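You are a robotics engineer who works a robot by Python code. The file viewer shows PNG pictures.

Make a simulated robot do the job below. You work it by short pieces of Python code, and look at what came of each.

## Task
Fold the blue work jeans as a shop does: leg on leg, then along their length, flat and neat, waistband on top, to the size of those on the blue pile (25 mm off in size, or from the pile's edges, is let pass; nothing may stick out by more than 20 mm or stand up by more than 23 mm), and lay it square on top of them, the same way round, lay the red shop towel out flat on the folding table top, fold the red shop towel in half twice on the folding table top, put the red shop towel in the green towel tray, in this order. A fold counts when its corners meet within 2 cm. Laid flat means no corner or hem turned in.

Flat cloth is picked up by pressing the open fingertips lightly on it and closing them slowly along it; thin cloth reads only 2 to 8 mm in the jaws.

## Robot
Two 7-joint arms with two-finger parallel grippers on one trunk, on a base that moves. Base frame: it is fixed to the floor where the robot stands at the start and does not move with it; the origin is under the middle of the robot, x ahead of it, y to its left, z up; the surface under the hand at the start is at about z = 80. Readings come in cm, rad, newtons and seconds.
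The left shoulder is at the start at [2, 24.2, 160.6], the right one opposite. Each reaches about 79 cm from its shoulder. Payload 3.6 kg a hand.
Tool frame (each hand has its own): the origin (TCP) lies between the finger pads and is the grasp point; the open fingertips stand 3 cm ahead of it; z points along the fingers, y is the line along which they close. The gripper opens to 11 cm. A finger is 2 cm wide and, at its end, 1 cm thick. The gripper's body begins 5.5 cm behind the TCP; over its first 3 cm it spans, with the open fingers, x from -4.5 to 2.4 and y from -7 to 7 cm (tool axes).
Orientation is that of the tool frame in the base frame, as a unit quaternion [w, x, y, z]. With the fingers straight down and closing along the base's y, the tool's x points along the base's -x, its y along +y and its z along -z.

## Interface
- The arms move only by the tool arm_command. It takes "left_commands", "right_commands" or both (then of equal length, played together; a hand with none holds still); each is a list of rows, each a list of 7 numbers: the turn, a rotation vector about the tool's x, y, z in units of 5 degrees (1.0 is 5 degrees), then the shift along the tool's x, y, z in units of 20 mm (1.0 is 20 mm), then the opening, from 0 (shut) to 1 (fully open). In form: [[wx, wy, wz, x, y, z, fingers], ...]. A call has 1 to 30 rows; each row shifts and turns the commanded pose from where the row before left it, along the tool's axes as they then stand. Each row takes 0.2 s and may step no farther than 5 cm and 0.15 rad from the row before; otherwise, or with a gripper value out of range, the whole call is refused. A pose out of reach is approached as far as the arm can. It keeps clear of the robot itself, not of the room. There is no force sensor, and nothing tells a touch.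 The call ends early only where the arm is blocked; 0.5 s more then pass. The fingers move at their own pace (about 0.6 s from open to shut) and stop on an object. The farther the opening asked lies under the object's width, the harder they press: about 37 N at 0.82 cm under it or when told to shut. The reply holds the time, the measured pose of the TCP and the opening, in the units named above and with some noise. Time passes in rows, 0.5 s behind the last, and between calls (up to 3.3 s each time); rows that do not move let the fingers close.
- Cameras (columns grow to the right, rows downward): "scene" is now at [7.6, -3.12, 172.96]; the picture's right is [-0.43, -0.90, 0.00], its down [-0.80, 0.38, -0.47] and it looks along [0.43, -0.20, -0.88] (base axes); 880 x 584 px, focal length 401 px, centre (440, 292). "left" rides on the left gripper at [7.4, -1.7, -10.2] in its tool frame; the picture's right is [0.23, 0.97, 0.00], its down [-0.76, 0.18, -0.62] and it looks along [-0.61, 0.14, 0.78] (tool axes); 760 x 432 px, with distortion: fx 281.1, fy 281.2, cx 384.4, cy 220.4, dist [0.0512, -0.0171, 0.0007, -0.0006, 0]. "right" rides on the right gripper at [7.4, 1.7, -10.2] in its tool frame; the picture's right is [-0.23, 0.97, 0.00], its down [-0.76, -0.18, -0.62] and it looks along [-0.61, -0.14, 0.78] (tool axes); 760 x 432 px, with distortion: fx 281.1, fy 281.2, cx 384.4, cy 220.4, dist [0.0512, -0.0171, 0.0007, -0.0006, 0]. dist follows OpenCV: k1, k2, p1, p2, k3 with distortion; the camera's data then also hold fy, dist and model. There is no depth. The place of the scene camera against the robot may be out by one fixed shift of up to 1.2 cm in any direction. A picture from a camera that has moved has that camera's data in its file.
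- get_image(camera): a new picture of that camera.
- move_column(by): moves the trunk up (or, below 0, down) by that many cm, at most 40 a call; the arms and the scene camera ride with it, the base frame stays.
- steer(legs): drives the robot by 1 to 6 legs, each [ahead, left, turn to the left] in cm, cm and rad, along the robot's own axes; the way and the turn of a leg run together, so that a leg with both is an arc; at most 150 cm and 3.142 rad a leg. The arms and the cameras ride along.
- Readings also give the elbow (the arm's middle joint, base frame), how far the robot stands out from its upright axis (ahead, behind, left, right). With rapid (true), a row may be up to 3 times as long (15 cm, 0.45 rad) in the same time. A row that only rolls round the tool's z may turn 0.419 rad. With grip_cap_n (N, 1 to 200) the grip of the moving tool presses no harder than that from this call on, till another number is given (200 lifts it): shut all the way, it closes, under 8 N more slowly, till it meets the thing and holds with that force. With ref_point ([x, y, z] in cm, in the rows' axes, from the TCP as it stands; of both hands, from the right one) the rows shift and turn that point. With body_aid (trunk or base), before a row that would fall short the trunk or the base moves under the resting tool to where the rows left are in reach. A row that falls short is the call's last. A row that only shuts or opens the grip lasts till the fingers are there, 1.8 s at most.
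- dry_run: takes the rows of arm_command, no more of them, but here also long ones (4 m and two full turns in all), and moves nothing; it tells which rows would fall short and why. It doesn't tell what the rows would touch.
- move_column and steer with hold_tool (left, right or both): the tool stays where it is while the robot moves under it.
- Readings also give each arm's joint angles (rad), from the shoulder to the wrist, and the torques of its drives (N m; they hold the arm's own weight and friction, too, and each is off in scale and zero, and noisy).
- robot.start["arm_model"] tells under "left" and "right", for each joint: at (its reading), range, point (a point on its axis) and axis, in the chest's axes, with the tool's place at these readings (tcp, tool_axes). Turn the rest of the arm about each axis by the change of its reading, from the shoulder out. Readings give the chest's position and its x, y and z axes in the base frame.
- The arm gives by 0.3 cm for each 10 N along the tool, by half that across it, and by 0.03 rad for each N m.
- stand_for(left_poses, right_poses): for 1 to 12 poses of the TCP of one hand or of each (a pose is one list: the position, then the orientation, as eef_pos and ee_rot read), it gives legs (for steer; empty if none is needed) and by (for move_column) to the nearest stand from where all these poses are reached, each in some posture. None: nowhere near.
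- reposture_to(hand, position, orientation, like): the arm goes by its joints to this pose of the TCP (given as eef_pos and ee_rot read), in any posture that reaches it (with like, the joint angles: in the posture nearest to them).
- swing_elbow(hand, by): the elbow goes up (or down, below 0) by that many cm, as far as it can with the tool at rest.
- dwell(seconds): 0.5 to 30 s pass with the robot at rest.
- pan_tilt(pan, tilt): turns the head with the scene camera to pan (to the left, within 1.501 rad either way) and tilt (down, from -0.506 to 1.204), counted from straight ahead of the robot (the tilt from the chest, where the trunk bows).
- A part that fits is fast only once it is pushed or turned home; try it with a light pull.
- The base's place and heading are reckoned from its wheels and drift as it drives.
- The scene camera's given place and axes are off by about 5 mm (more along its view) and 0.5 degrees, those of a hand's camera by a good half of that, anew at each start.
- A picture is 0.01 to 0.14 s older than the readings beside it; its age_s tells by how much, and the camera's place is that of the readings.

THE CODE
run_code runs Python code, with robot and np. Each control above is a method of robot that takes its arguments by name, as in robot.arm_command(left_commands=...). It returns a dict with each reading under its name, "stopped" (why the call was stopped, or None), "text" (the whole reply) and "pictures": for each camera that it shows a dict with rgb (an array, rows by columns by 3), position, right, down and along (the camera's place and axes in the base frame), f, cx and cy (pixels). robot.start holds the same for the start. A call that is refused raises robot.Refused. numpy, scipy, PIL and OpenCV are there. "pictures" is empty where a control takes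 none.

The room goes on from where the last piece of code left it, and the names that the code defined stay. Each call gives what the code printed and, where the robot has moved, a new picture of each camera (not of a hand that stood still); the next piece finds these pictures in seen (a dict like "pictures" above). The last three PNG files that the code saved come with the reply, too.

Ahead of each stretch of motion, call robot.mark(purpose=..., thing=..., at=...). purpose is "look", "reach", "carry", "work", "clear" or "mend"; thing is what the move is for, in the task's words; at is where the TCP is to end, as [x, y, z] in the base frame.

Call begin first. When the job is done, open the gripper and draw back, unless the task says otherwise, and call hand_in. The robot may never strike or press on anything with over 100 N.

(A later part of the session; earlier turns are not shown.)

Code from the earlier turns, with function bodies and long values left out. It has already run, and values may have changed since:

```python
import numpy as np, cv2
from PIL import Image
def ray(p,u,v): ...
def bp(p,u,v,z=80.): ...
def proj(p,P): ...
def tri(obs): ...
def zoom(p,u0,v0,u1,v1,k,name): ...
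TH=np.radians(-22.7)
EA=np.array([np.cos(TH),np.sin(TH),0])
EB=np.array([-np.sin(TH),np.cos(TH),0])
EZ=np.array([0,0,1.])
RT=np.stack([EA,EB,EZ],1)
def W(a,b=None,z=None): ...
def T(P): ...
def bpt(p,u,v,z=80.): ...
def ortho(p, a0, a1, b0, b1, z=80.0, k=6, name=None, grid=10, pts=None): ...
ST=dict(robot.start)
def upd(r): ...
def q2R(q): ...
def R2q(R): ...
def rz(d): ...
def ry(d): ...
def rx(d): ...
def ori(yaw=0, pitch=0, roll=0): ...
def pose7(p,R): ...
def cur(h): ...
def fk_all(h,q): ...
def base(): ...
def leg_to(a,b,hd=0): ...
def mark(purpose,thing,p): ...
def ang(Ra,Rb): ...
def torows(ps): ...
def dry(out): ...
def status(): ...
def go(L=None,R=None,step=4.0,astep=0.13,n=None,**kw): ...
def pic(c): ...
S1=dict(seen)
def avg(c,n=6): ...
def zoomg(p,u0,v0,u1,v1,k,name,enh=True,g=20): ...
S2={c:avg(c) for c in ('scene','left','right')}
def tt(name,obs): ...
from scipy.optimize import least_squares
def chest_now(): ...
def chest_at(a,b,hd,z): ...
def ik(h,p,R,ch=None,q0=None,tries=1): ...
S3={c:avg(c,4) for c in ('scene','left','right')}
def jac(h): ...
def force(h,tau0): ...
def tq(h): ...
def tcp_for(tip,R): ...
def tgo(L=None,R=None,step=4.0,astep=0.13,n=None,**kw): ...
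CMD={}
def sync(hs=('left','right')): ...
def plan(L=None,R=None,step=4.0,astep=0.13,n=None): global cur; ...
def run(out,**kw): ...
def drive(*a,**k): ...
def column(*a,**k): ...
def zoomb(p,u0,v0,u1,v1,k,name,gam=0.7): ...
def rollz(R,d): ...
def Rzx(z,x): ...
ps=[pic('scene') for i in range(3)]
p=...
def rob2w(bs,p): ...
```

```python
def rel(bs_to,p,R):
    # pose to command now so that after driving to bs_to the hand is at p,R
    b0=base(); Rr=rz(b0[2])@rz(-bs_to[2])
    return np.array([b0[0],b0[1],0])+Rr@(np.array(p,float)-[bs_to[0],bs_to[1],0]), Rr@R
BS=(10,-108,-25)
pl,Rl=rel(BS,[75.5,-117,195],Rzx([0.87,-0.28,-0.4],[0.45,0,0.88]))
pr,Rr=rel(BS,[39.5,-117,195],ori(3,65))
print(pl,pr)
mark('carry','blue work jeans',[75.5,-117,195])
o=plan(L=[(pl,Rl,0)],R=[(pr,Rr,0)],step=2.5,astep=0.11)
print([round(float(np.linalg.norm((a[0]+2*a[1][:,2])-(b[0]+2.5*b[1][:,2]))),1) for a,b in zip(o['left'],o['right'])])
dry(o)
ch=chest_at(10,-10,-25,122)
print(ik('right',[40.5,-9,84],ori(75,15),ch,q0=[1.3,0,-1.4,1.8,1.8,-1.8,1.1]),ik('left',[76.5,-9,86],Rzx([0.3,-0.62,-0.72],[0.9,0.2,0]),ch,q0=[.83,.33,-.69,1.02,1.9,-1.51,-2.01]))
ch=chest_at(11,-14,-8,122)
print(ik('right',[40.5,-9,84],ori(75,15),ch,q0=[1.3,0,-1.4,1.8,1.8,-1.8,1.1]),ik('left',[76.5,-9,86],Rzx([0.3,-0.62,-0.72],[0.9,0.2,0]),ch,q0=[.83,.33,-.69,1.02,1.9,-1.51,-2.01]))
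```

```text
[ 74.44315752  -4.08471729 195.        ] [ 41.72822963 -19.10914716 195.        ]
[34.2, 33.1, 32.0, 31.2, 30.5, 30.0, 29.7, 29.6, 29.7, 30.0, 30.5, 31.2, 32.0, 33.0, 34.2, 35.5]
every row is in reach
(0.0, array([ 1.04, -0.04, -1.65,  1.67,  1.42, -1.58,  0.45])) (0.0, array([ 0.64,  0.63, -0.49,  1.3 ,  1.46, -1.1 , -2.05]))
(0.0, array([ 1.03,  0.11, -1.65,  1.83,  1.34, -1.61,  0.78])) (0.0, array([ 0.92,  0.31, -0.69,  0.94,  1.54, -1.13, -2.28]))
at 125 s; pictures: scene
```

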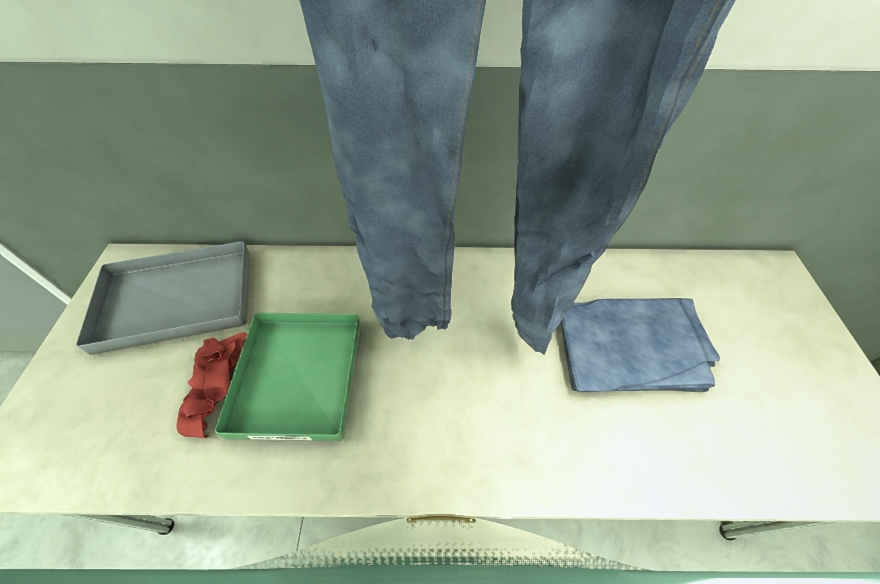

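```python
def drive(a,b,hd=0,n=1,**kw):
    keep=list(ST['robot x, y, heading']); b0=np.array(base()); legs=[]
    for i in range(1,n+1):
        t=b0+(np.array([a,b,hd])-b0)*i/n
        legs.append(leg_to(*t)); w=W(t[0],t[1],0); ST['robot x, y, heading']=[w[0],w[1],TH+np.radians(t[2])]
    ST['robot x, y, heading']=keep
    r=upd(robot.steer(legs=legs,**kw)); print('base',np.round(base(),1),r['stopped'])
    for h in ('left','right'): CMD[h]=cur(h)
    return r
def sync(hs=('left','right')):
    for h in hs: CMD[h]=cur(h)
pr,Rr=rel(BS,[41,-117,195],ori(3,65))
tgo(L=[(pl,Rl,0)],R=[(pr,Rr,0)],step=2.5,astep=0.11)
drive(*BS,n=3)
status()
```

```text
left err [-0.25  0.25  0.18] 0.4 w 0.38 rows 15
right err [ 0.26  0.55 -0.09] 0.4 w 0.56 rows 15
base [   9.2 -108.3  -27. ] None
left [  74.3 -119.2  195.2] z [ 0.86 -0.31 -0.41] y [-0.29 -0.95  0.13] w 0.38 q [ 2.23  0.11 -1.2   0.48  1.43 -1.57 -2.1 ] elb [ 44. -98. 183.]
right [  40.2 -118.1  194.9] z [ 0.91  0.01 -0.42] y [-0.01  1.   -0.  ] w 0.48 q [ 2.52  0.2  -1.18  1.49  2.1  -1.81  1.61] elb [  14. -141.  189.]
base [   9.2 -108.3  -27. ] chest [   9.4 -108.3  162.7] t 138.3
at 138 s; pictures: scene, right, left
```

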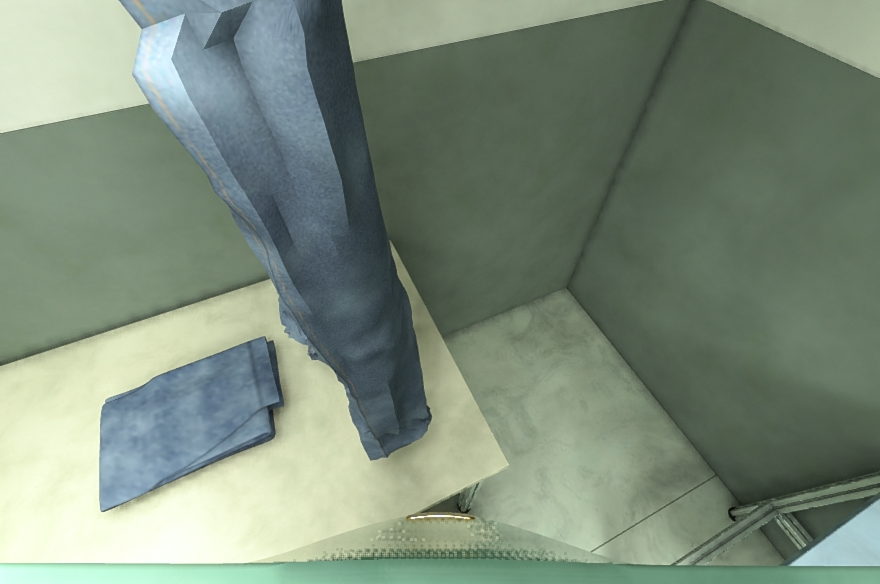

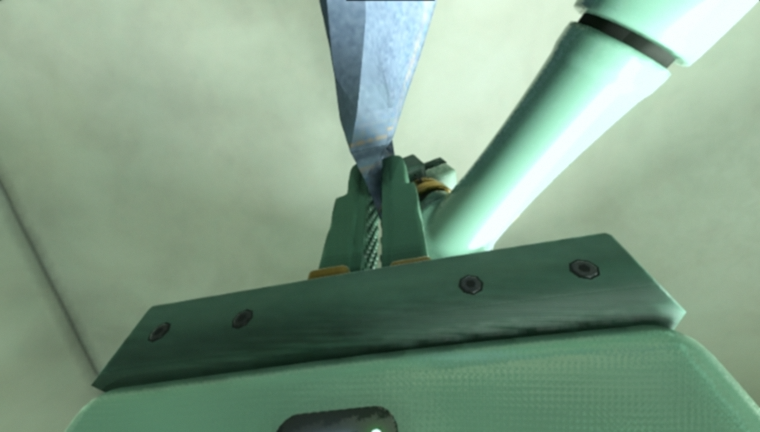

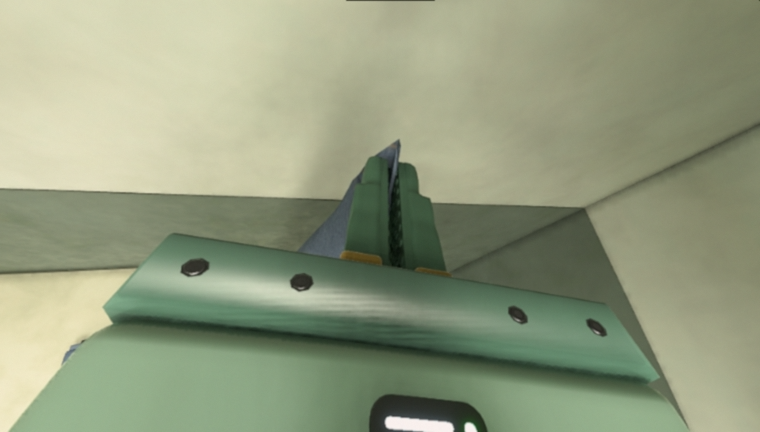

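```python
p=pic('scene')
print('table corner',bpt(p,508,465),'front',bpt(p,400,520),'back',bpt(p,0,366),bpt(p,270,280),bpt(p,391,241))
print('pile',bpt(p,100,510,83),bpt(p,105,399,83.3),bpt(p,266,337,83.3),bpt(p,283,403,83))
ortho(p,20,115,-145,-40,z=80,k=8,name='a.png');
zoomb(p,260,280,460,480,5,'b.png',gam=.85)
```

```text
table corner [  29.4 -135.4   80. ] front [  30.4 -109.4   80. ] back [109.6 -30.7  80. ] [106.1 -99.9  80. ] [ 104.3 -138.5   80. ]
pile [ 59.6 -55.4  83. ] [ 85.  -56.9  83.3] [ 84.6 -95.   83.3] [ 65.  -94.5  83. ]
at 142 s; pictures: a.png, b.png
```

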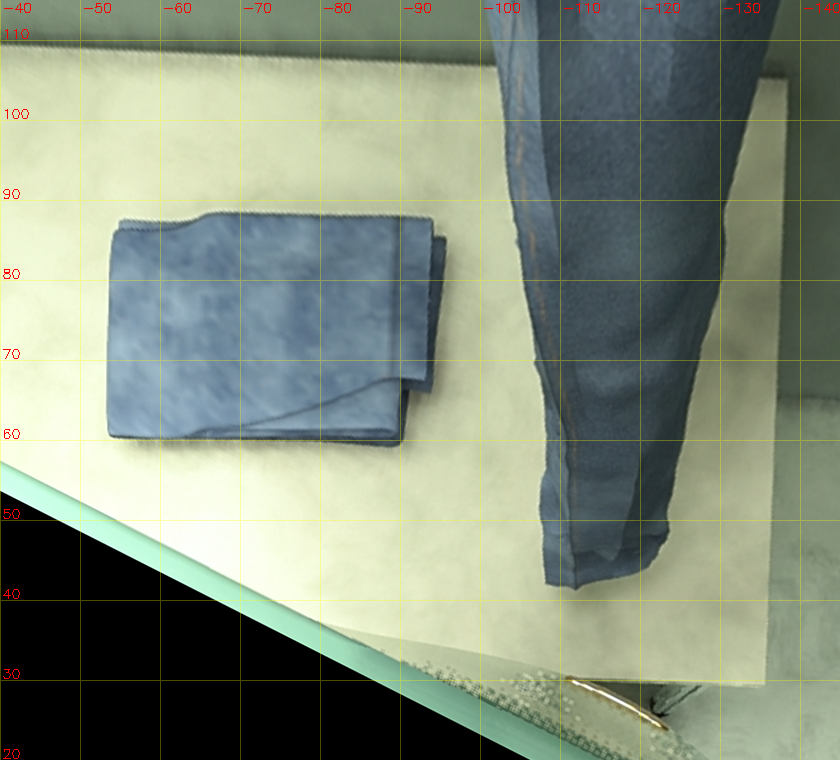

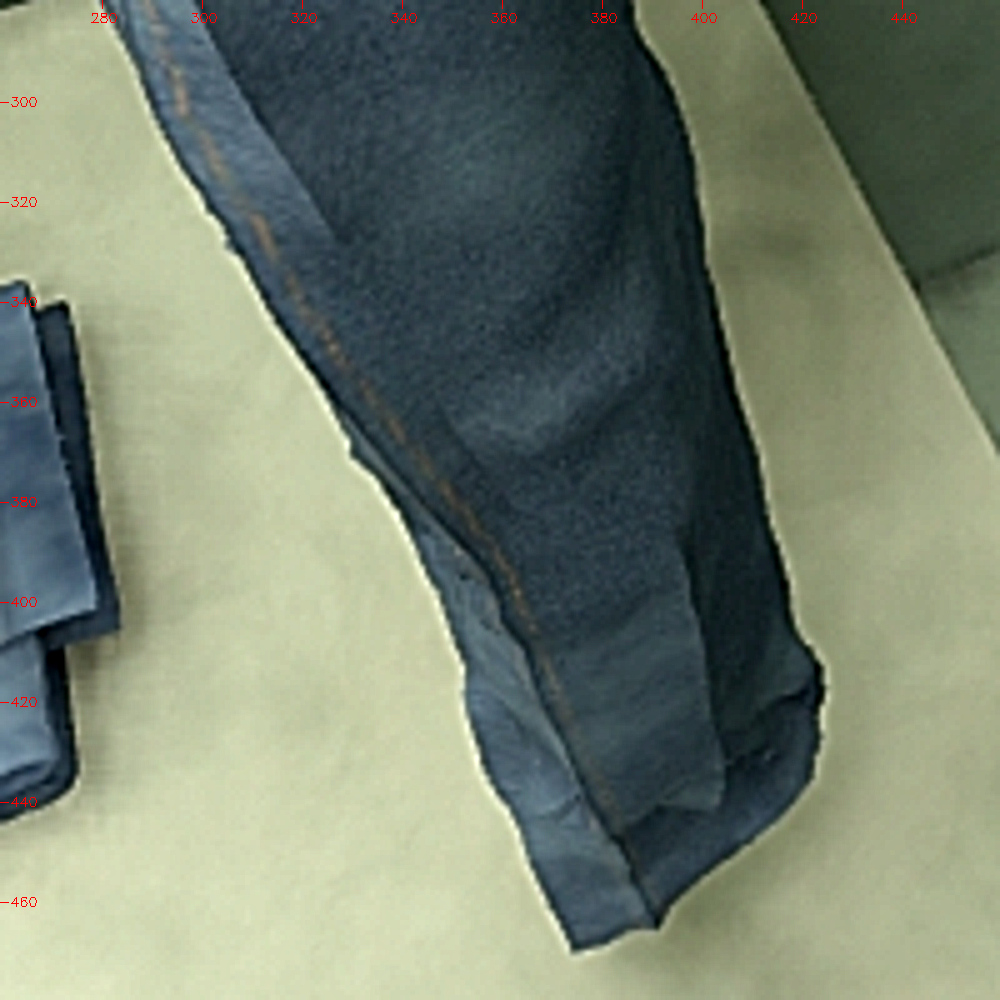

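```python
from scipy.ndimage import map_coordinates, gaussian_filter1d
OFF=np.zeros(3)
def setframe(th,off):
    global TH,EA,EB,RT,OFF
    TH=th; EA=np.array([np.cos(TH),np.sin(TH),0]); EB=np.array([-np.sin(TH),np.cos(TH),0]); RT=np.stack([EA,EB,EZ],1); OFF=np.array(off,float)
def W(a,b=None,z=None):
    v=np.asarray(a,float) if b is None else np.array([a,b,z],float)
    return v@RT.T+OFF
def T(P): return (np.asarray(P,float)-OFF)@RT
def fixcam(p):
    if 'dist' not in p and not p.get('fixed'):
        p=dict(p); p['cy']=p['cy']+2.2; p['fixed']=True
    return p
def pic(c): return fixcam(robot.get_image(camera=c)['pictures'][c])
def ortho(p,a0,a1,b0,b1,z=80.,k=6,name=None,grid=10,pts=None,lines=None,enh=False):
    aa=a1-(np.arange(int((a1-a0)*k))+.5)/k; bb=b1-(np.arange(int((b1-b0)*k))+.5)/k
    A,B=np.meshgrid(aa,bb,indexing='ij')
    uv=proj(p,W(np.stack([A,B,np.full_like(A,z)],-1))).astype(np.float32)
    im=cv2.remap(p['rgb'],uv[...,0],uv[...,1],cv2.INTER_CUBIC)
    raw=im.copy()
    if enh:
        f=im.astype(float); f=f+1.0*(f-cv2.GaussianBlur(f,(0,0),k*0.3)); im=np.clip((f-25)*1.25,0,255).astype(np.uint8)
    if grid:
        ov=im.copy()
        for a in range(int(np.ceil(a0/grid)*grid),int(a1)+1,grid):
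            y=int((a1-a)*k); cv2.line(ov,(0,y),(im.shape[1],y),(255,200,0),1)
            for q in (im,ov): cv2.putText(q,str(a),(2,y-2),0,0.45,(255,0,0),1)
        for b in range(int(np.ceil(b0/grid)*grid),int(b1)+1,grid):
            x=int((b1-b)*k); cv2.line(ov,(x,0),(x,im.shape[0]),(255,200,0),1)
            for q in (im,ov): cv2.putText(q,str(b),(x+2,12),0,0.45,(255,0,0),1)
        im=cv2.addWeighted(im,0.7,ov,0.3,0)
    for q in (pts or []): cv2.circle(im,(int((b1-q[1])*k),int((a1-q[0])*k)),4,(255,0,255),1)
    for l in (lines or []): cv2.polylines(im,[np.array([[(b1-q[1])*k,(a1-q[0])*k] for q in l]).round().astype(np.int32)],False,(255,0,255),1)
    if name: Image.fromarray(im).save(name)
    return raw
def edge_pts(p,P0,P1,nrm,chan,rng=4.5,n=40,thr=12):
    # finds where the value drops along nrm
    f=p['rgb'].astype(float); g={'r':f[...,0],'g':f[...,1]}[chan]
    s=np.arange(-rng,rng+.01,.1); out=[]; nrm=np.array(nrm,float)
    for t in np.linspace(0,1,n):
        P=np.array(P0)*(1-t)+np.array(P1)*t; uv=proj(p,W(P+s[:,None]*nrm))
        if uv[:,0].min()<2 or uv[:,0].max()>g.shape[1]-3 or uv[:,1].min()<2 or uv[:,1].max()>g.shape[0]-3: continue
        v=map_coordinates(g,[uv[:,1],uv[:,0]],order=1); d=-gaussian_filter1d(v,2,order=1)*5
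        i=np.argmax(d)
        if d[i]>thr and 3<i<len(s)-4 and v[max(0,i-12):i-3].mean()>165: out.append((P+s[i]*nrm,P,nrm))
    return out
EDGES={'back':([107.3,-128,80],[107.3,25,80],[1,0,0],'r'),'front':([31.5,-130,80],[31.5,80,80],[-1,0,0],'r'),
 'right':([35,-134,80],[104,-134,80],[0,-1,0],'r'),'left':([35,83.5,80],[66,83.5,80],[0,1,0],'r'),
 'tray':([51,-1,84.5],[77,-1,84.5],[0,1,0],'r')}
def fit_edges(p,names):
    E={k:edge_pts(p,*EDGES[k]) for k in names}; al=[e for k in E for e in E[k]]
    X=np.array([e[0] for e in al]); P=np.array([e[1] for e in al]); N=np.array([e[2] for e in al]); c=np.array([*base()[:2],0])
    def res(x): return np.r_[(((X-c)@rz(x[0]).T+c+[x[1],x[2],0]-P)*N).sum(1),0.02*x]
    x=np.zeros(3)
    for fs in (1.5,0.6,0.25): x=least_squares(res,x,loss='cauchy',f_scale=fs).x
    r=res(x); i=0; txt=''
    for k in E:
        rr=r[i:i+len(E[k])]; i+=len(E[k])
        if len(rr): txt+=f' {k}:{int((abs(rr)<.7).sum())}/{len(rr)} med {np.median(rr):.2f}'
    print('fit',x.round(2),txt); return x,c
def reloc(p=None,names=('back','front','right','left','tray'),apply=True):
    p=p or pic('scene'); x,c=fit_edges(p,names)
    if apply:
        Wc={h:(W(CMD[h][0]),RT@CMD[h][1]) for h in CMD}
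        cw=W(c); th=TH-np.radians(x[0]); setframe(th,[0,0,0]); setframe(th,cw-W(c+[x[1],x[2],0]))
        for h in CMD: CMD[h]=(T(Wc[h][0]),RT.T@Wc[h][1])
        print('base now',np.round(base(),1))
    return p
PH=fixcam(ps[0])
for nm,q in (('high',PH),('S3',fixcam(S3['scene'])),('S2',fixcam(S2['scene']))):
    print(nm)
    for k in EDGES:
        e=edge_pts(q,*EDGES[k])
        if len(e)>3:
            X=np.array([a[0] for a in e]); i=0 if k in('back','front') else 1
            s=least_squares(lambda x:x[0]+x[1]*(X[:,1-i]-(-30 if i==0 else 60))-X[:,i],[np.median(X[:,i]),0],loss='cauchy',f_scale=.2).x
            print('  ',k,len(e),s[0].round(2),np.degrees(s[1]).round(2))
```

```text
high
   back 16 107.76 0.87
   front 33 31.5 0.66
   right 21 -136.01 -0.3
   left 5 84.33 -2.16
S3
   back 34 107.82 1.04
   front 19 31.68 0.54
S2
   back 18 107.87 1.0
   front 21 31.85 0.62
at 142 s; pictures: none, as the robot has not moved
```

```python
EDGES['back']=([107.7,-128,80],[107.7,25,80],[1,0,0],'r'); EDGES['front']=([31.6,-130,80],[31.6,80,80],[-1,0,0],'r')
EDGES['right']=([35,-136,80],[104,-136,80],[0,-1,0],'r'); EDGES['left']=([35,84.5,80],[66,84.5,80],[0,1,0],'r')
Wc={h:(W(CMD[h][0]),RT@CMD[h][1]) for h in CMD}
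c=np.array([31.6,-30,0]); cw=W(c); setframe(np.radians(-23.4),[0,0,0]); setframe(TH,cw-W(c))
for h in CMD: CMD[h]=(T(Wc[h][0]),RT.T@Wc[h][1])
ortho(PH,40,100,-105,55,z=83.2,k=9,name='a.png',grid=5)
ortho(fixcam(S3['scene']),50,95,-105,-45,z=83.2,k=18,name='b.png',grid=5);
```

```text
at 142 s; pictures: a.png, b.png
```

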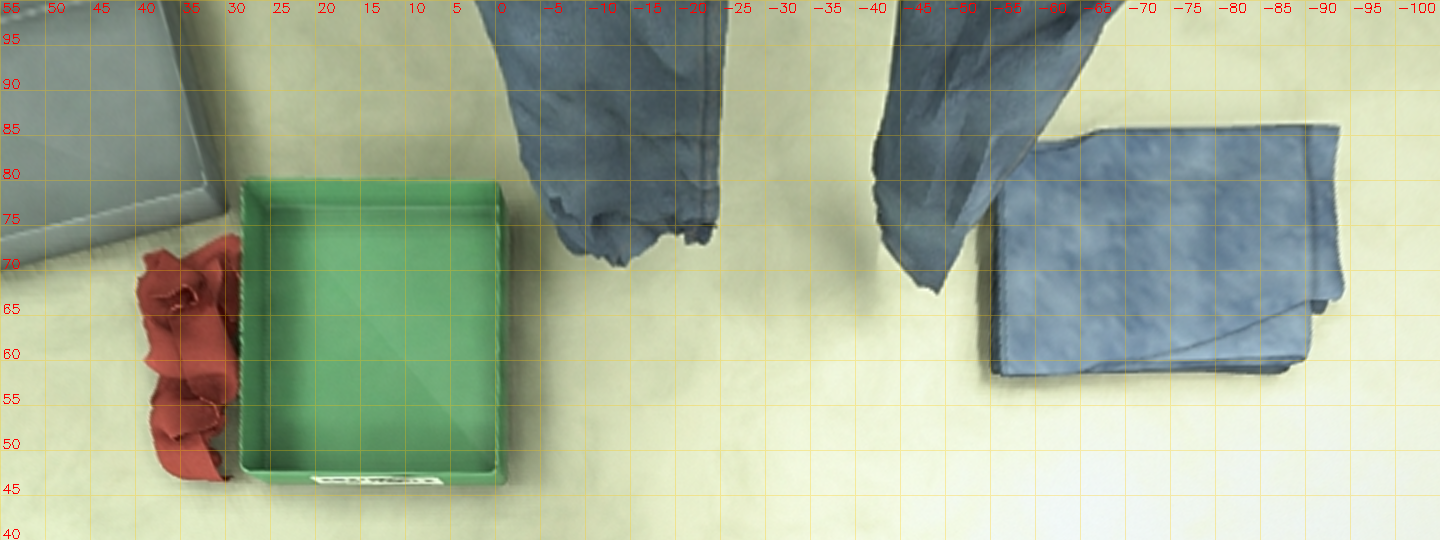

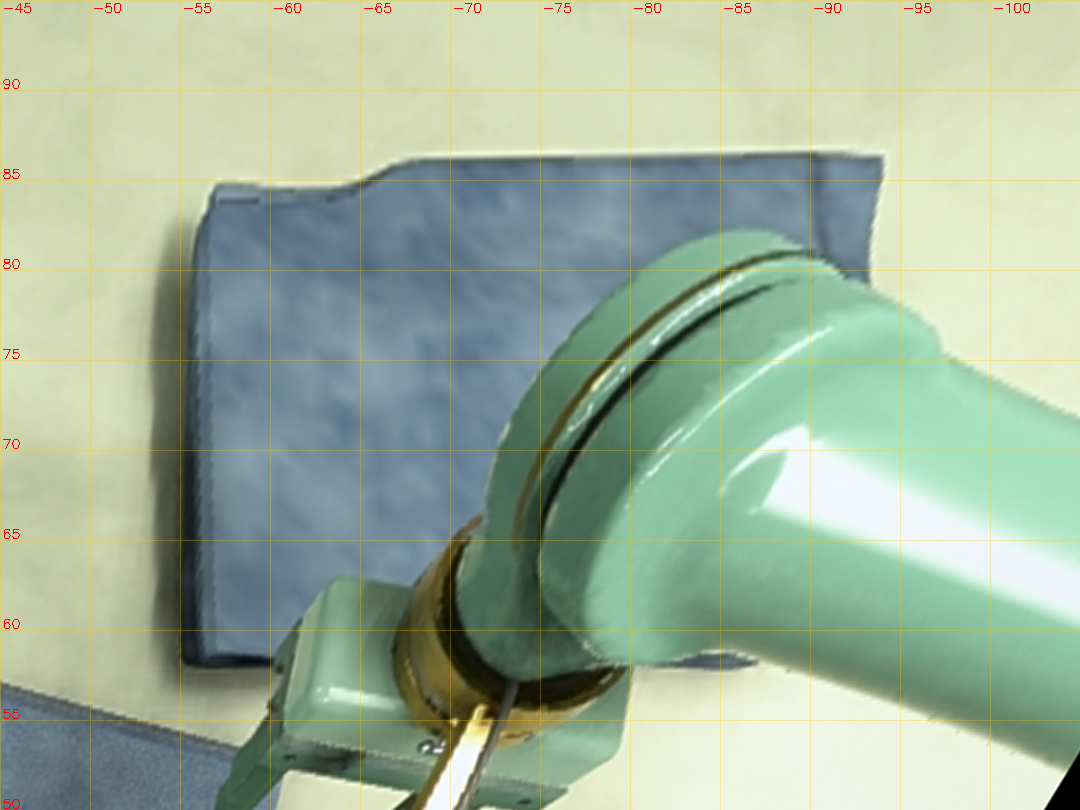

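```python
EDGES['tray']=([50,0,80],[76,0,80],[0,1,0],'r')
for nm,q in (('high',PH),('S3',fixcam(S3['scene'])),('S2',fixcam(S2['scene']))):
    for k in EDGES:
        e=edge_pts(q,*EDGES[k],thr=8)
        if len(e)>3:
            X=np.array([a[0] for a in e]); i=0 if k in('back','front') else 1
            print(nm,k,len(e),np.median(X[:,i]).round(2),end='; ')
    print()
p=reloc(apply=False)
ortho(p,20,115,-145,-40,z=80,k=8,name='a.png');
```

```text
high back 17 107.5; high front 33 31.5; high right 18 -135.5; high left 5 84.5; 
S3 back 33 107.6; S3 front 19 31.7; 
S2 back 18 107.8; S2 front 22 31.8; 
fit [ 1.9  -0.25 -0.92]  back:15/15 med 0.03 front:3/4 med 0.31 right:16/16 med -0.01
at 145 s; pictures: a.png
```

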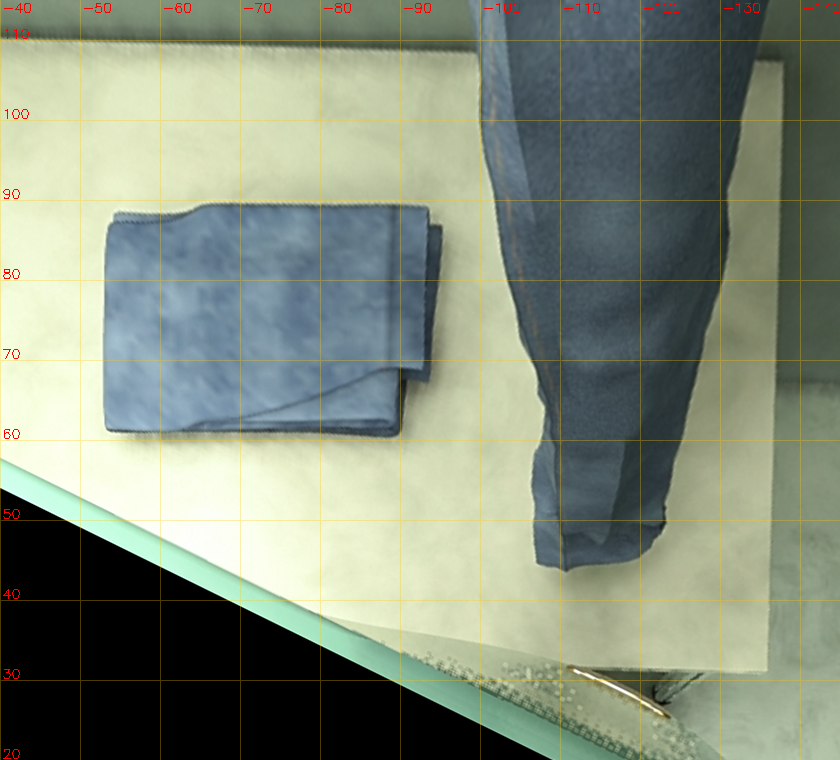

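```python
reloc(p); print(CMD['left'][0],CMD['right'][0])
def shift(db=0,dz=0,da=0): return {h:CMD[h][0]+[da,db,dz] for h in CMD}
def side(db,hd=None,a=None,**kw):
    b=base(); return drive(a if a is not None else b[0],b[1]+db,hd if hd is not None else b[2],**kw)
mark('carry','blue work jeans',[75.5,-9,86])
RLa=Rzx([0.8,-0.25,-0.55],[0.6,0,0.8])
tgo(L=[([75.5,-118,189],None,0),([75.5,-110,179],RLa,0)],R=[([41.3,-118,189],None,0),([41.3,-110,179],ori(18,60),0)],step=2.5)
side(15)
column(-14)
status()
```

```text
fit [ 1.9  -0.25 -0.92]  back:15/15 med 0.03 front:3/4 med 0.31 right:16/16 med -0.01
base now [   9.9 -109.5  -24.4]
[  75.47662236 -117.43040103  195.16      ] [  41.3416417  -117.82650152  194.89      ]
left err [ 0.02 -0.15  0.01] 0.3 w 0.37 rows 9
right err [0.12 0.25 0.14] 0.6 w 0.48 rows 9
base [ 10.4 -94.4 -24.8] None
column None [ 10.5 -94.5 148.7]
left [ 75.5 -95.5 165.1] z [ 0.79 -0.25 -0.55] y [-0.21 -0.97  0.15] w 0.37 q [ 1.84  0.6  -1.05  1.39  1.54 -1.93 -1.62] elb [ 52. -70. 157.]
right [ 41.6 -95.  165.3] z [ 0.83  0.26 -0.5 ] y [-0.3   0.95 -0.  ] w 0.48 q [ 2.45  0.18 -1.38  1.92  1.87 -1.36  1.72] elb [  19. -128.  173.]
base [ 10.4 -94.4 -24.8] chest [ 10.5 -94.5 148.7] t 151.2
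at 151 s; pictures: scene, right, left
```

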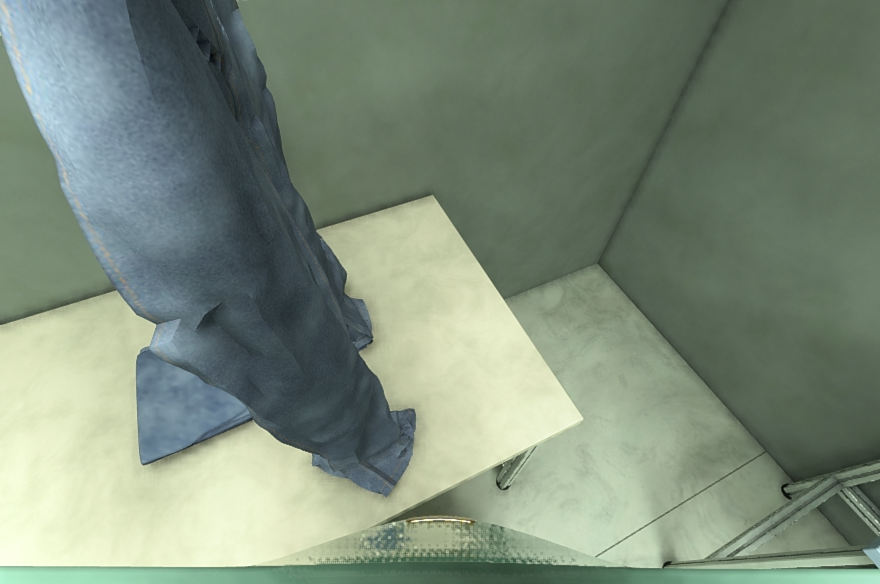

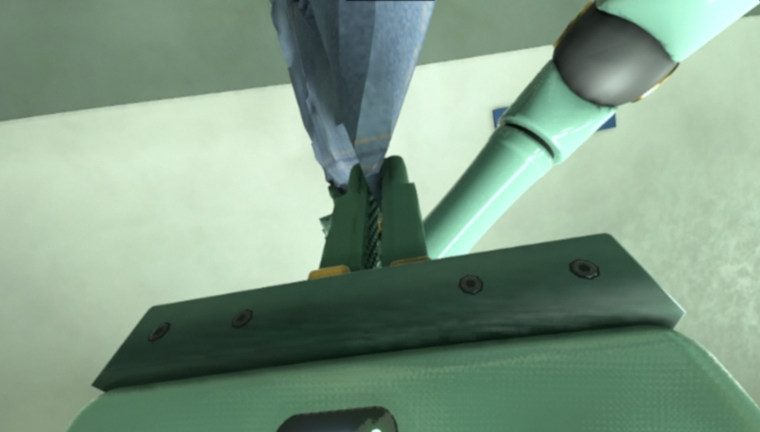

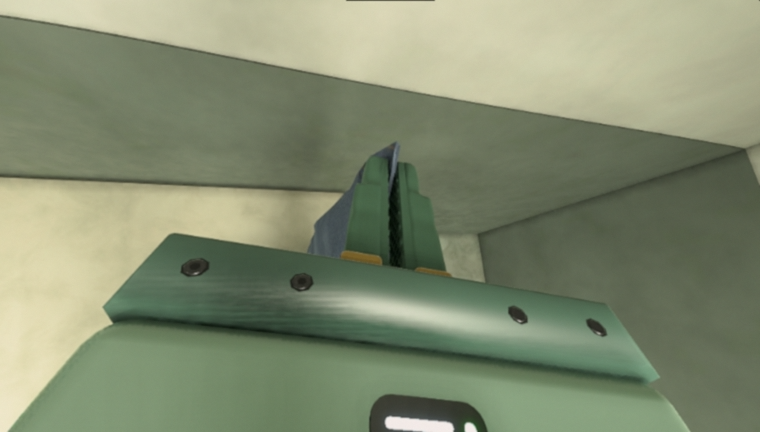

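```python
side(19,a=10.3,hd=-24.5)
column(-22)
side(22,a=10.3,hd=-24.5)
status()
```

```text
base [  9.6 -76.  -24.5] None
column None [ 12.7 -77.2 127. ]
base [ 10.3 -54.4 -24.5] None
left [ 76.  -55.6 143. ] z [ 0.79 -0.25 -0.56] y [-0.21 -0.97  0.15] w 0.37 q [ 1.88  0.64 -0.98  1.52  1.61 -2.06 -1.52] elb [ 55. -30. 134.]
right [ 42.  -55.2 143.2] z [ 0.83  0.25 -0.5 ] y [-0.3   0.96 -0.  ] w 0.48 q [ 2.63  0.18 -1.4   1.96  1.92 -1.31  1.77] elb [ 20. -88. 153.]
base [ 10.3 -54.4 -24.5] chest [ 13.3 -56.  126.9] t 162.5
at 163 s; pictures: scene, right, left
```

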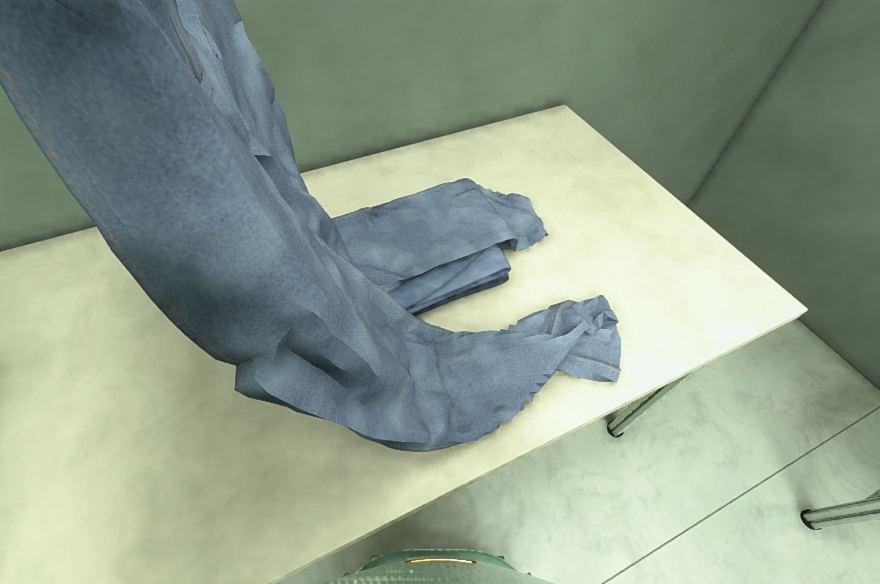

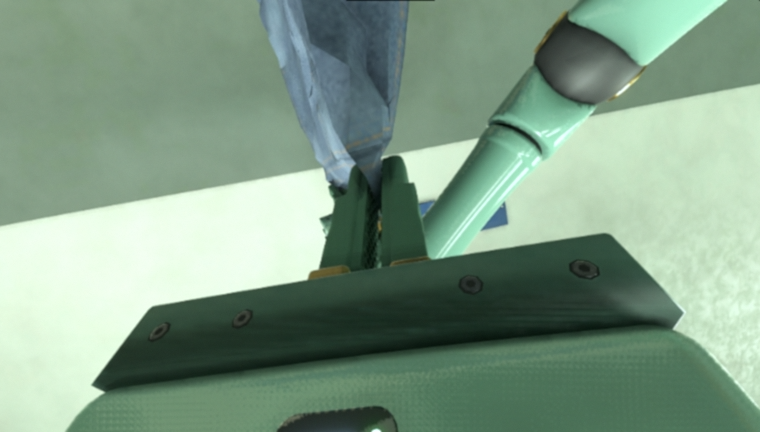

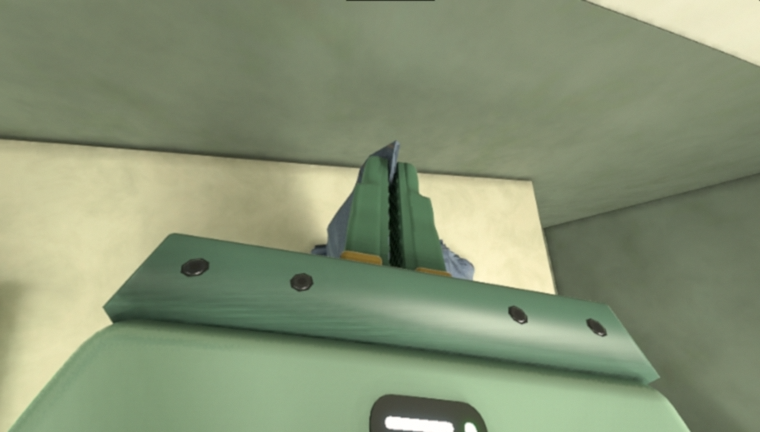

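```python
p=reloc(names=('back','front','right'))
ortho(p,25,100,-135,-45,z=80.5,k=14,name='a.png',enh=True);
```

```text
fit [-0.    0.44  1.04]  back:17/17 med 0.04 front:15/15 med 0.06 right:40/40 med -0.03
base now [ 10.8 -53.4 -24.5]
at 165 s; pictures: a.png
```

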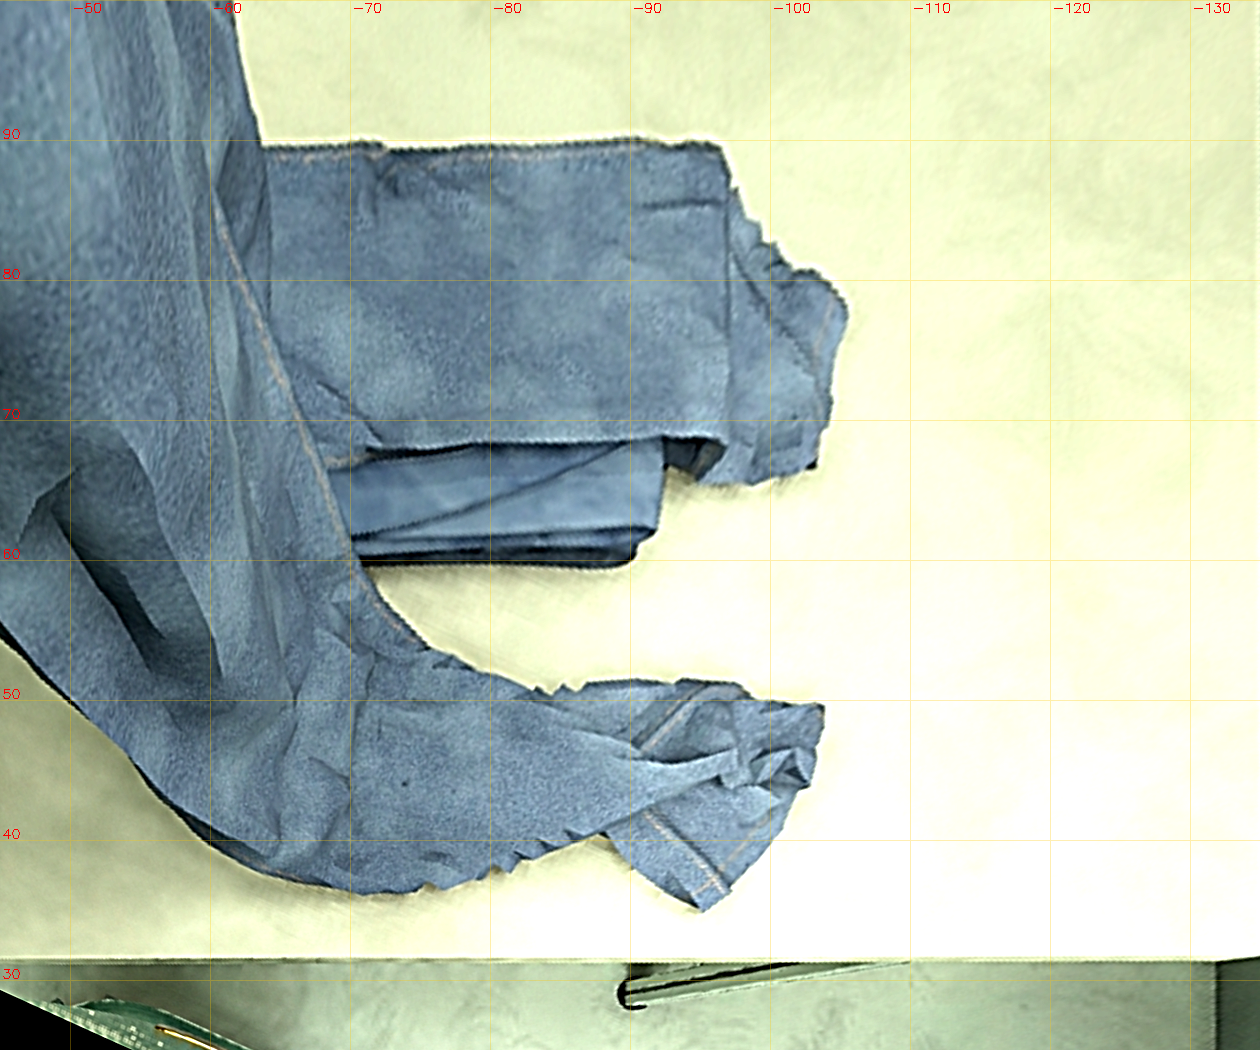

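```python
tgo(L=[([75.5,-56,116],Rzx([0.55,-0.42,-0.72],[0.85,0.15,0.5]),0)],R=[([41.3,-56,116],ori(50,35),0)],step=3.5)
status()
```

```text
left err [-0.46 -0.4   0.18] 0.3 w 0.37 rows 8
right err [ 0.1  -0.1   0.18] 0.3 w 0.51 rows 8
left [ 75.  -56.4 116.2] z [ 0.55 -0.42 -0.72] y [-0.1  -0.89  0.44] w 0.37 q [ 1.29  0.85 -0.98  1.81  1.42 -1.55 -1.38] elb [ 54. -23. 120.]
right [ 41.4 -56.1 116.2] z [ 0.37  0.44 -0.82] y [-0.77  0.64 -0.  ] w 0.51 q [ 2.    0.19 -1.66  2.22  1.64 -1.06  1.18] elb [ 31. -93. 137.]
base [ 10.8 -53.4 -24.5] chest [ 13.9 -55.  127. ] t 166.7
at 167 s; pictures: scene, right, left
```

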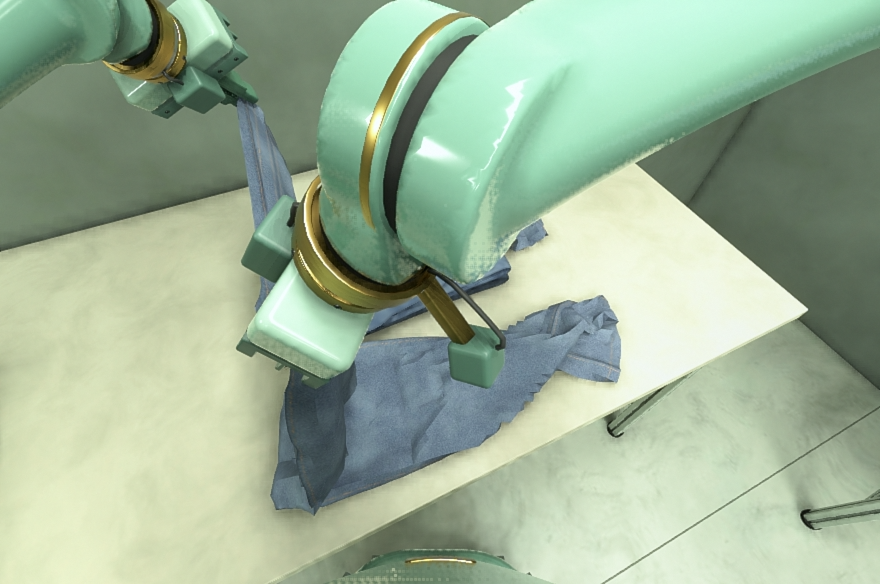

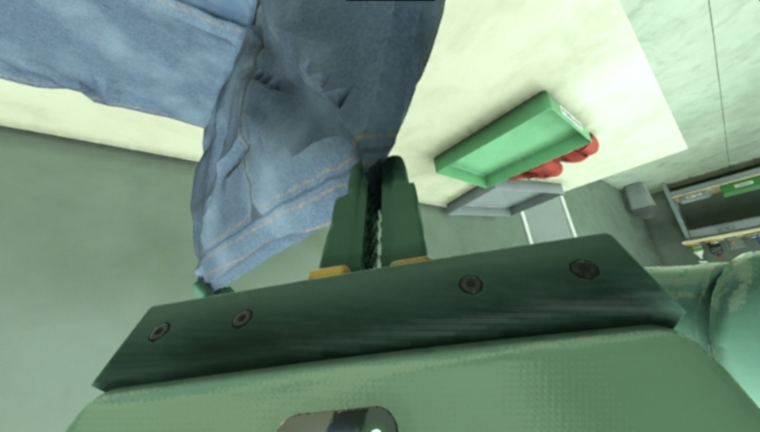

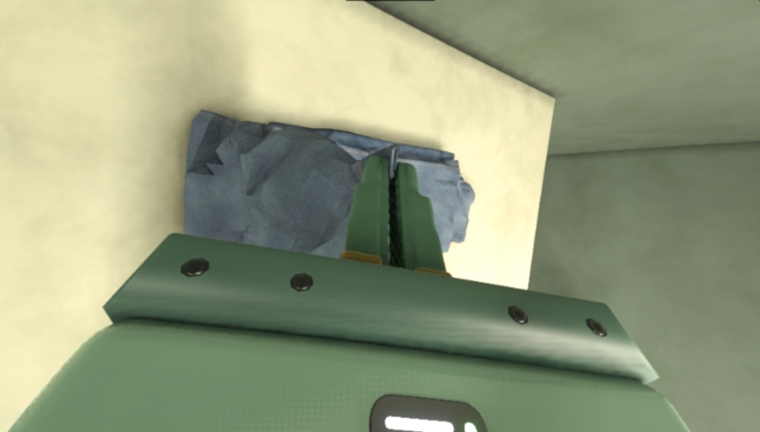

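```python
RLe=Rzx([0.4,-0.55,-0.73],[0.9,0.2,0.3])
tgo(L=[([75.5,-53,103],RLe,0)],R=[([41.3,-53,103],ori(65,20),0)],step=3.5)
P=pic('scene'); Image.fromarray(P['rgb']).save('a.png')
side(27,a=10.8,hd=-24.5)
status()
```

```text
left err [-0.43 -0.49  0.07] 0.3 w 0.37 rows 4
right err [ 0.15 -0.49 -0.05] 0.4 w 0.51 rows 4
base [ 11.5 -26.6 -25.2] None
left [ 75.4 -26.6 103. ] z [ 0.4  -0.55 -0.74] y [-0.02 -0.81  0.59] w 0.37 q [ 0.97  0.94 -0.94  1.7   1.4  -1.09 -1.66] elb [ 51.   7. 115.]
right [ 41.8 -26.7 103. ] z [ 0.15  0.31 -0.94] y [-0.9   0.43 -0.01] w 0.49 q [ 1.79 -0.06 -1.87  1.96  1.7  -1.08  0.8 ] elb [ 36. -60. 130.]
base [ 11.5 -26.6 -25.2] chest [ 13.8 -28.  126.9] t 172.5
at 172 s; pictures: scene, right, left, a.png
```

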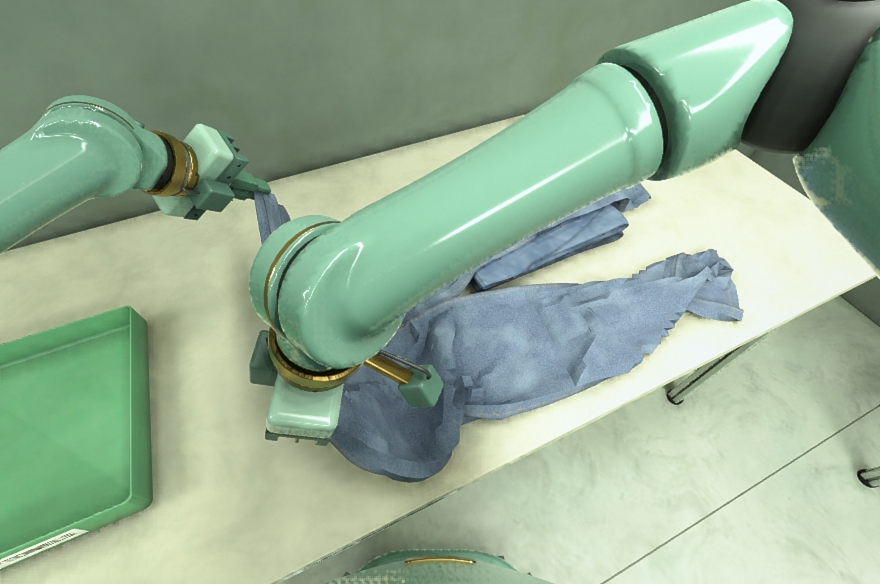

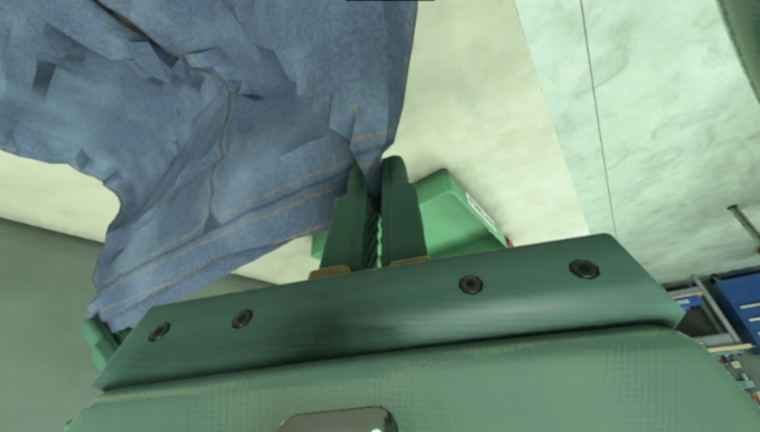

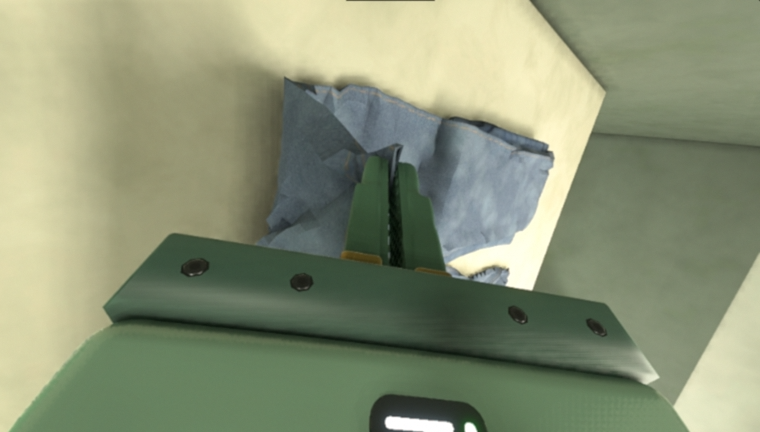

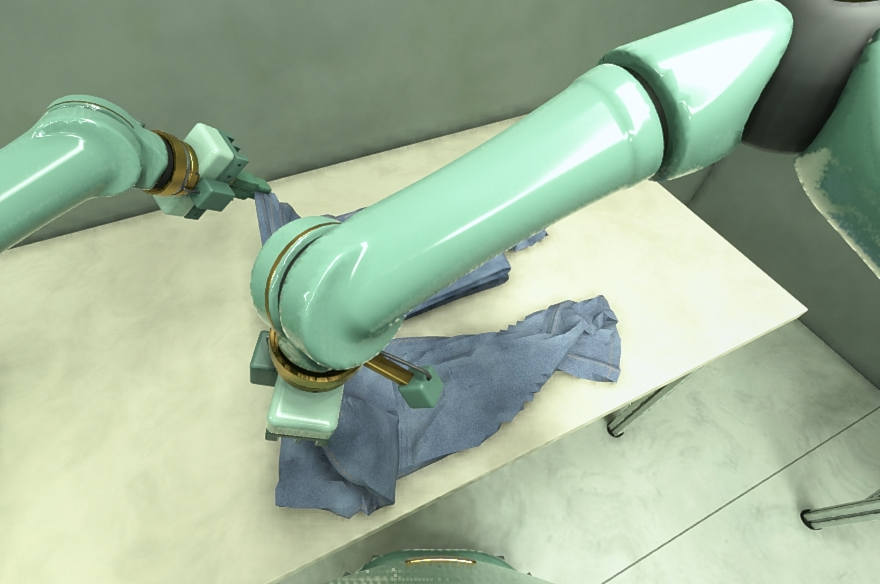

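```python
p=reloc(names=('back','front'))
print(bpt(p,131,306,85),bpt(p,131,306,84),bpt(p,131,508,85),bpt(p,131,508,84),bpt(p,152,500,80),bpt(p,147,322,80))
tgo(L=[([75.5,-25,95],RLe,0)],R=[([41.3,-25,95],ori(72,12),0)],step=3)
side(12.5,a=11,hd=-22)
status()
```

```text
fit [ 0.36 -0.16  0.  ]  back:15/19 med 0.03 front:18/18 med 0.06
base now [ 11.4 -26.6 -24.8]
[77.9 -0.9 85. ] [78.9 -0.4 84. ] [45.3 -0.8 85. ] [45.7 -0.2 84. ] [47.2 -0.5 80. ] [78.  -0.6 80. ]
left err [-0.46 -0.19 -0.16] 0.5 w 0.37 rows 3
right err [0.18 0.14 0.22] 0.7 w 0.49 rows 3
base [ 10.  -14.6 -21.7] None
left [74.4 -9.6 95. ] z [ 0.42 -0.53 -0.74] y [ 0.02 -0.81  0.59] w 0.37 q [ 0.83  0.9  -0.96  1.58  1.3  -0.88 -1.81] elb [ 47.  22. 112.]
right [ 40.7 -11.2  95.2] z [ 0.07  0.2  -0.98] y [-0.97  0.26 -0.01] w 0.49 q [ 1.66 -0.21 -1.99  1.75  1.71 -1.12  0.64] elb [ 37. -41. 126.]
base [ 10.  -14.6 -21.7] chest [ 13.2 -15.6 127. ] t 176.3
at 176 s; pictures: scene, right, left
```

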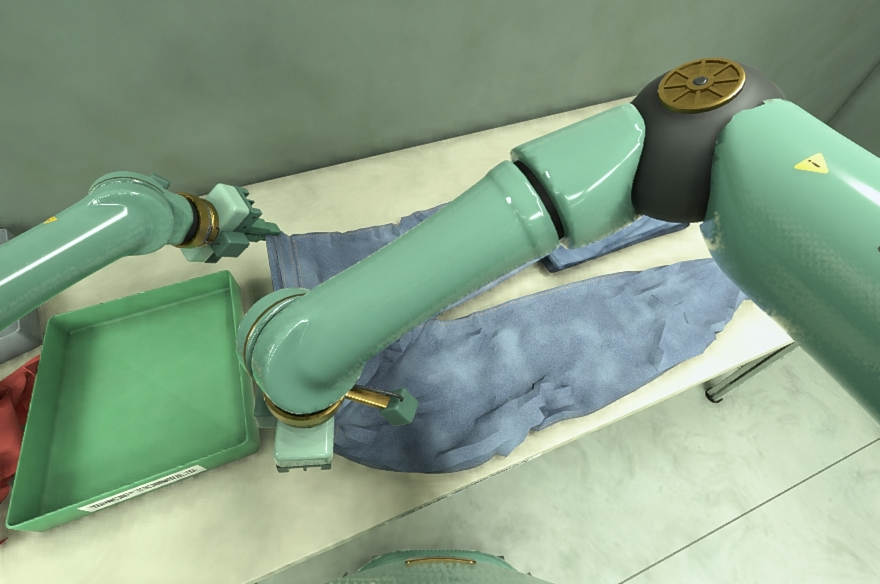

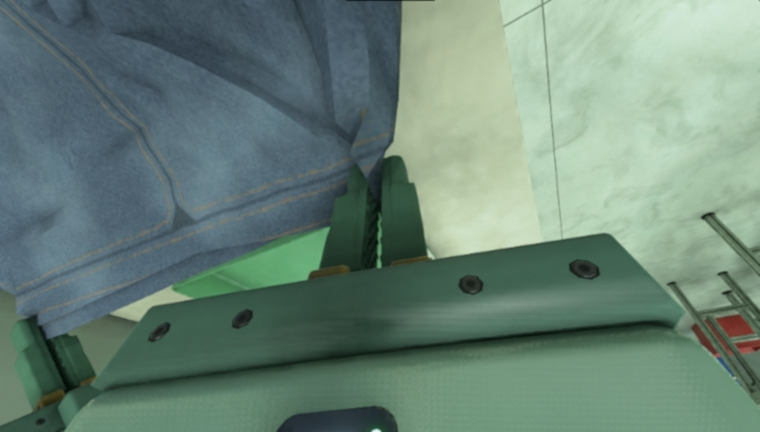

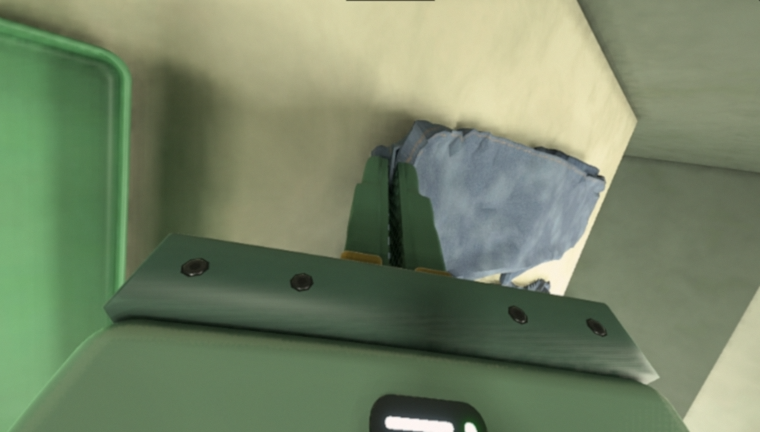

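```python
p=reloc(names=('back','front'))
print(bpt(p,229,271,85),bpt(p,250,448,85),bpt(p,259,445,80))
RLe2=Rzx([0.38,-0.52,-0.77],[0.92,0.25,0.2])
tgo(L=[([75,-9.8,86.3],RLe2,0)],R=[([40.8,-10.5,84],ori(78,8),0)],step=2.5)
mark('clear','blue work jeans',[66,-4,104])
pl=CMD['left'][0]; pr=CMD['right'][0]
tgo(L=[(None,None,0.25),(pl-7*RLe2[:,2]+[1,0,0],RLe2,0.3),([64,4,106],ori(-45,20),0.6)],R=[(None,None,0.28),(pr+[-2,0,6],None,0.35),([42,-45,106],ori(20,10),0.6)],n=[3,3,0],step=4.5)
status()
```

```text
fit [0.06 0.06 0.  ]  back:23/25 med 0.08 front:13/13 med 0.12
base now [ 10.1 -14.6 -21.6]
[77.8 -1.1 85. ] [45.3 -1.2 85. ] [47.3 -0.8 80. ]
left err [-0.5  -0.06 -0.11] 0.5 w 0.37 rows 5
right err [0.27 0.07 0.27] 0.8 w 0.49 rows 5
left err [-0.11  0.02 -0.22] 0.6 w 6.57 rows 23
right err [ 0.06 -0.06  0.08] 0.4 w 6.64 rows 23
left [ 63.9   4.  105.8] z [ 0.24 -0.25 -0.94] y [0.71 0.7  0.  ] w 6.57 q [ 0.87  1.38 -0.81  2.08  1.81 -1.51  0.67] elb [ 41.  31. 123.]
right [ 42.1 -45.1 106.1] z [ 0.16  0.07 -0.98] y [-0.35  0.94  0.01] w 6.64 q [ 1.91  0.82 -1.94  2.15  1.92 -1.39  0.99] elb [ 19. -67. 132.]
base [ 10.1 -14.7 -21.6] chest [ 13.2 -15.7 127. ] t 189.4
at 189 s; pictures: scene, right, left
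```

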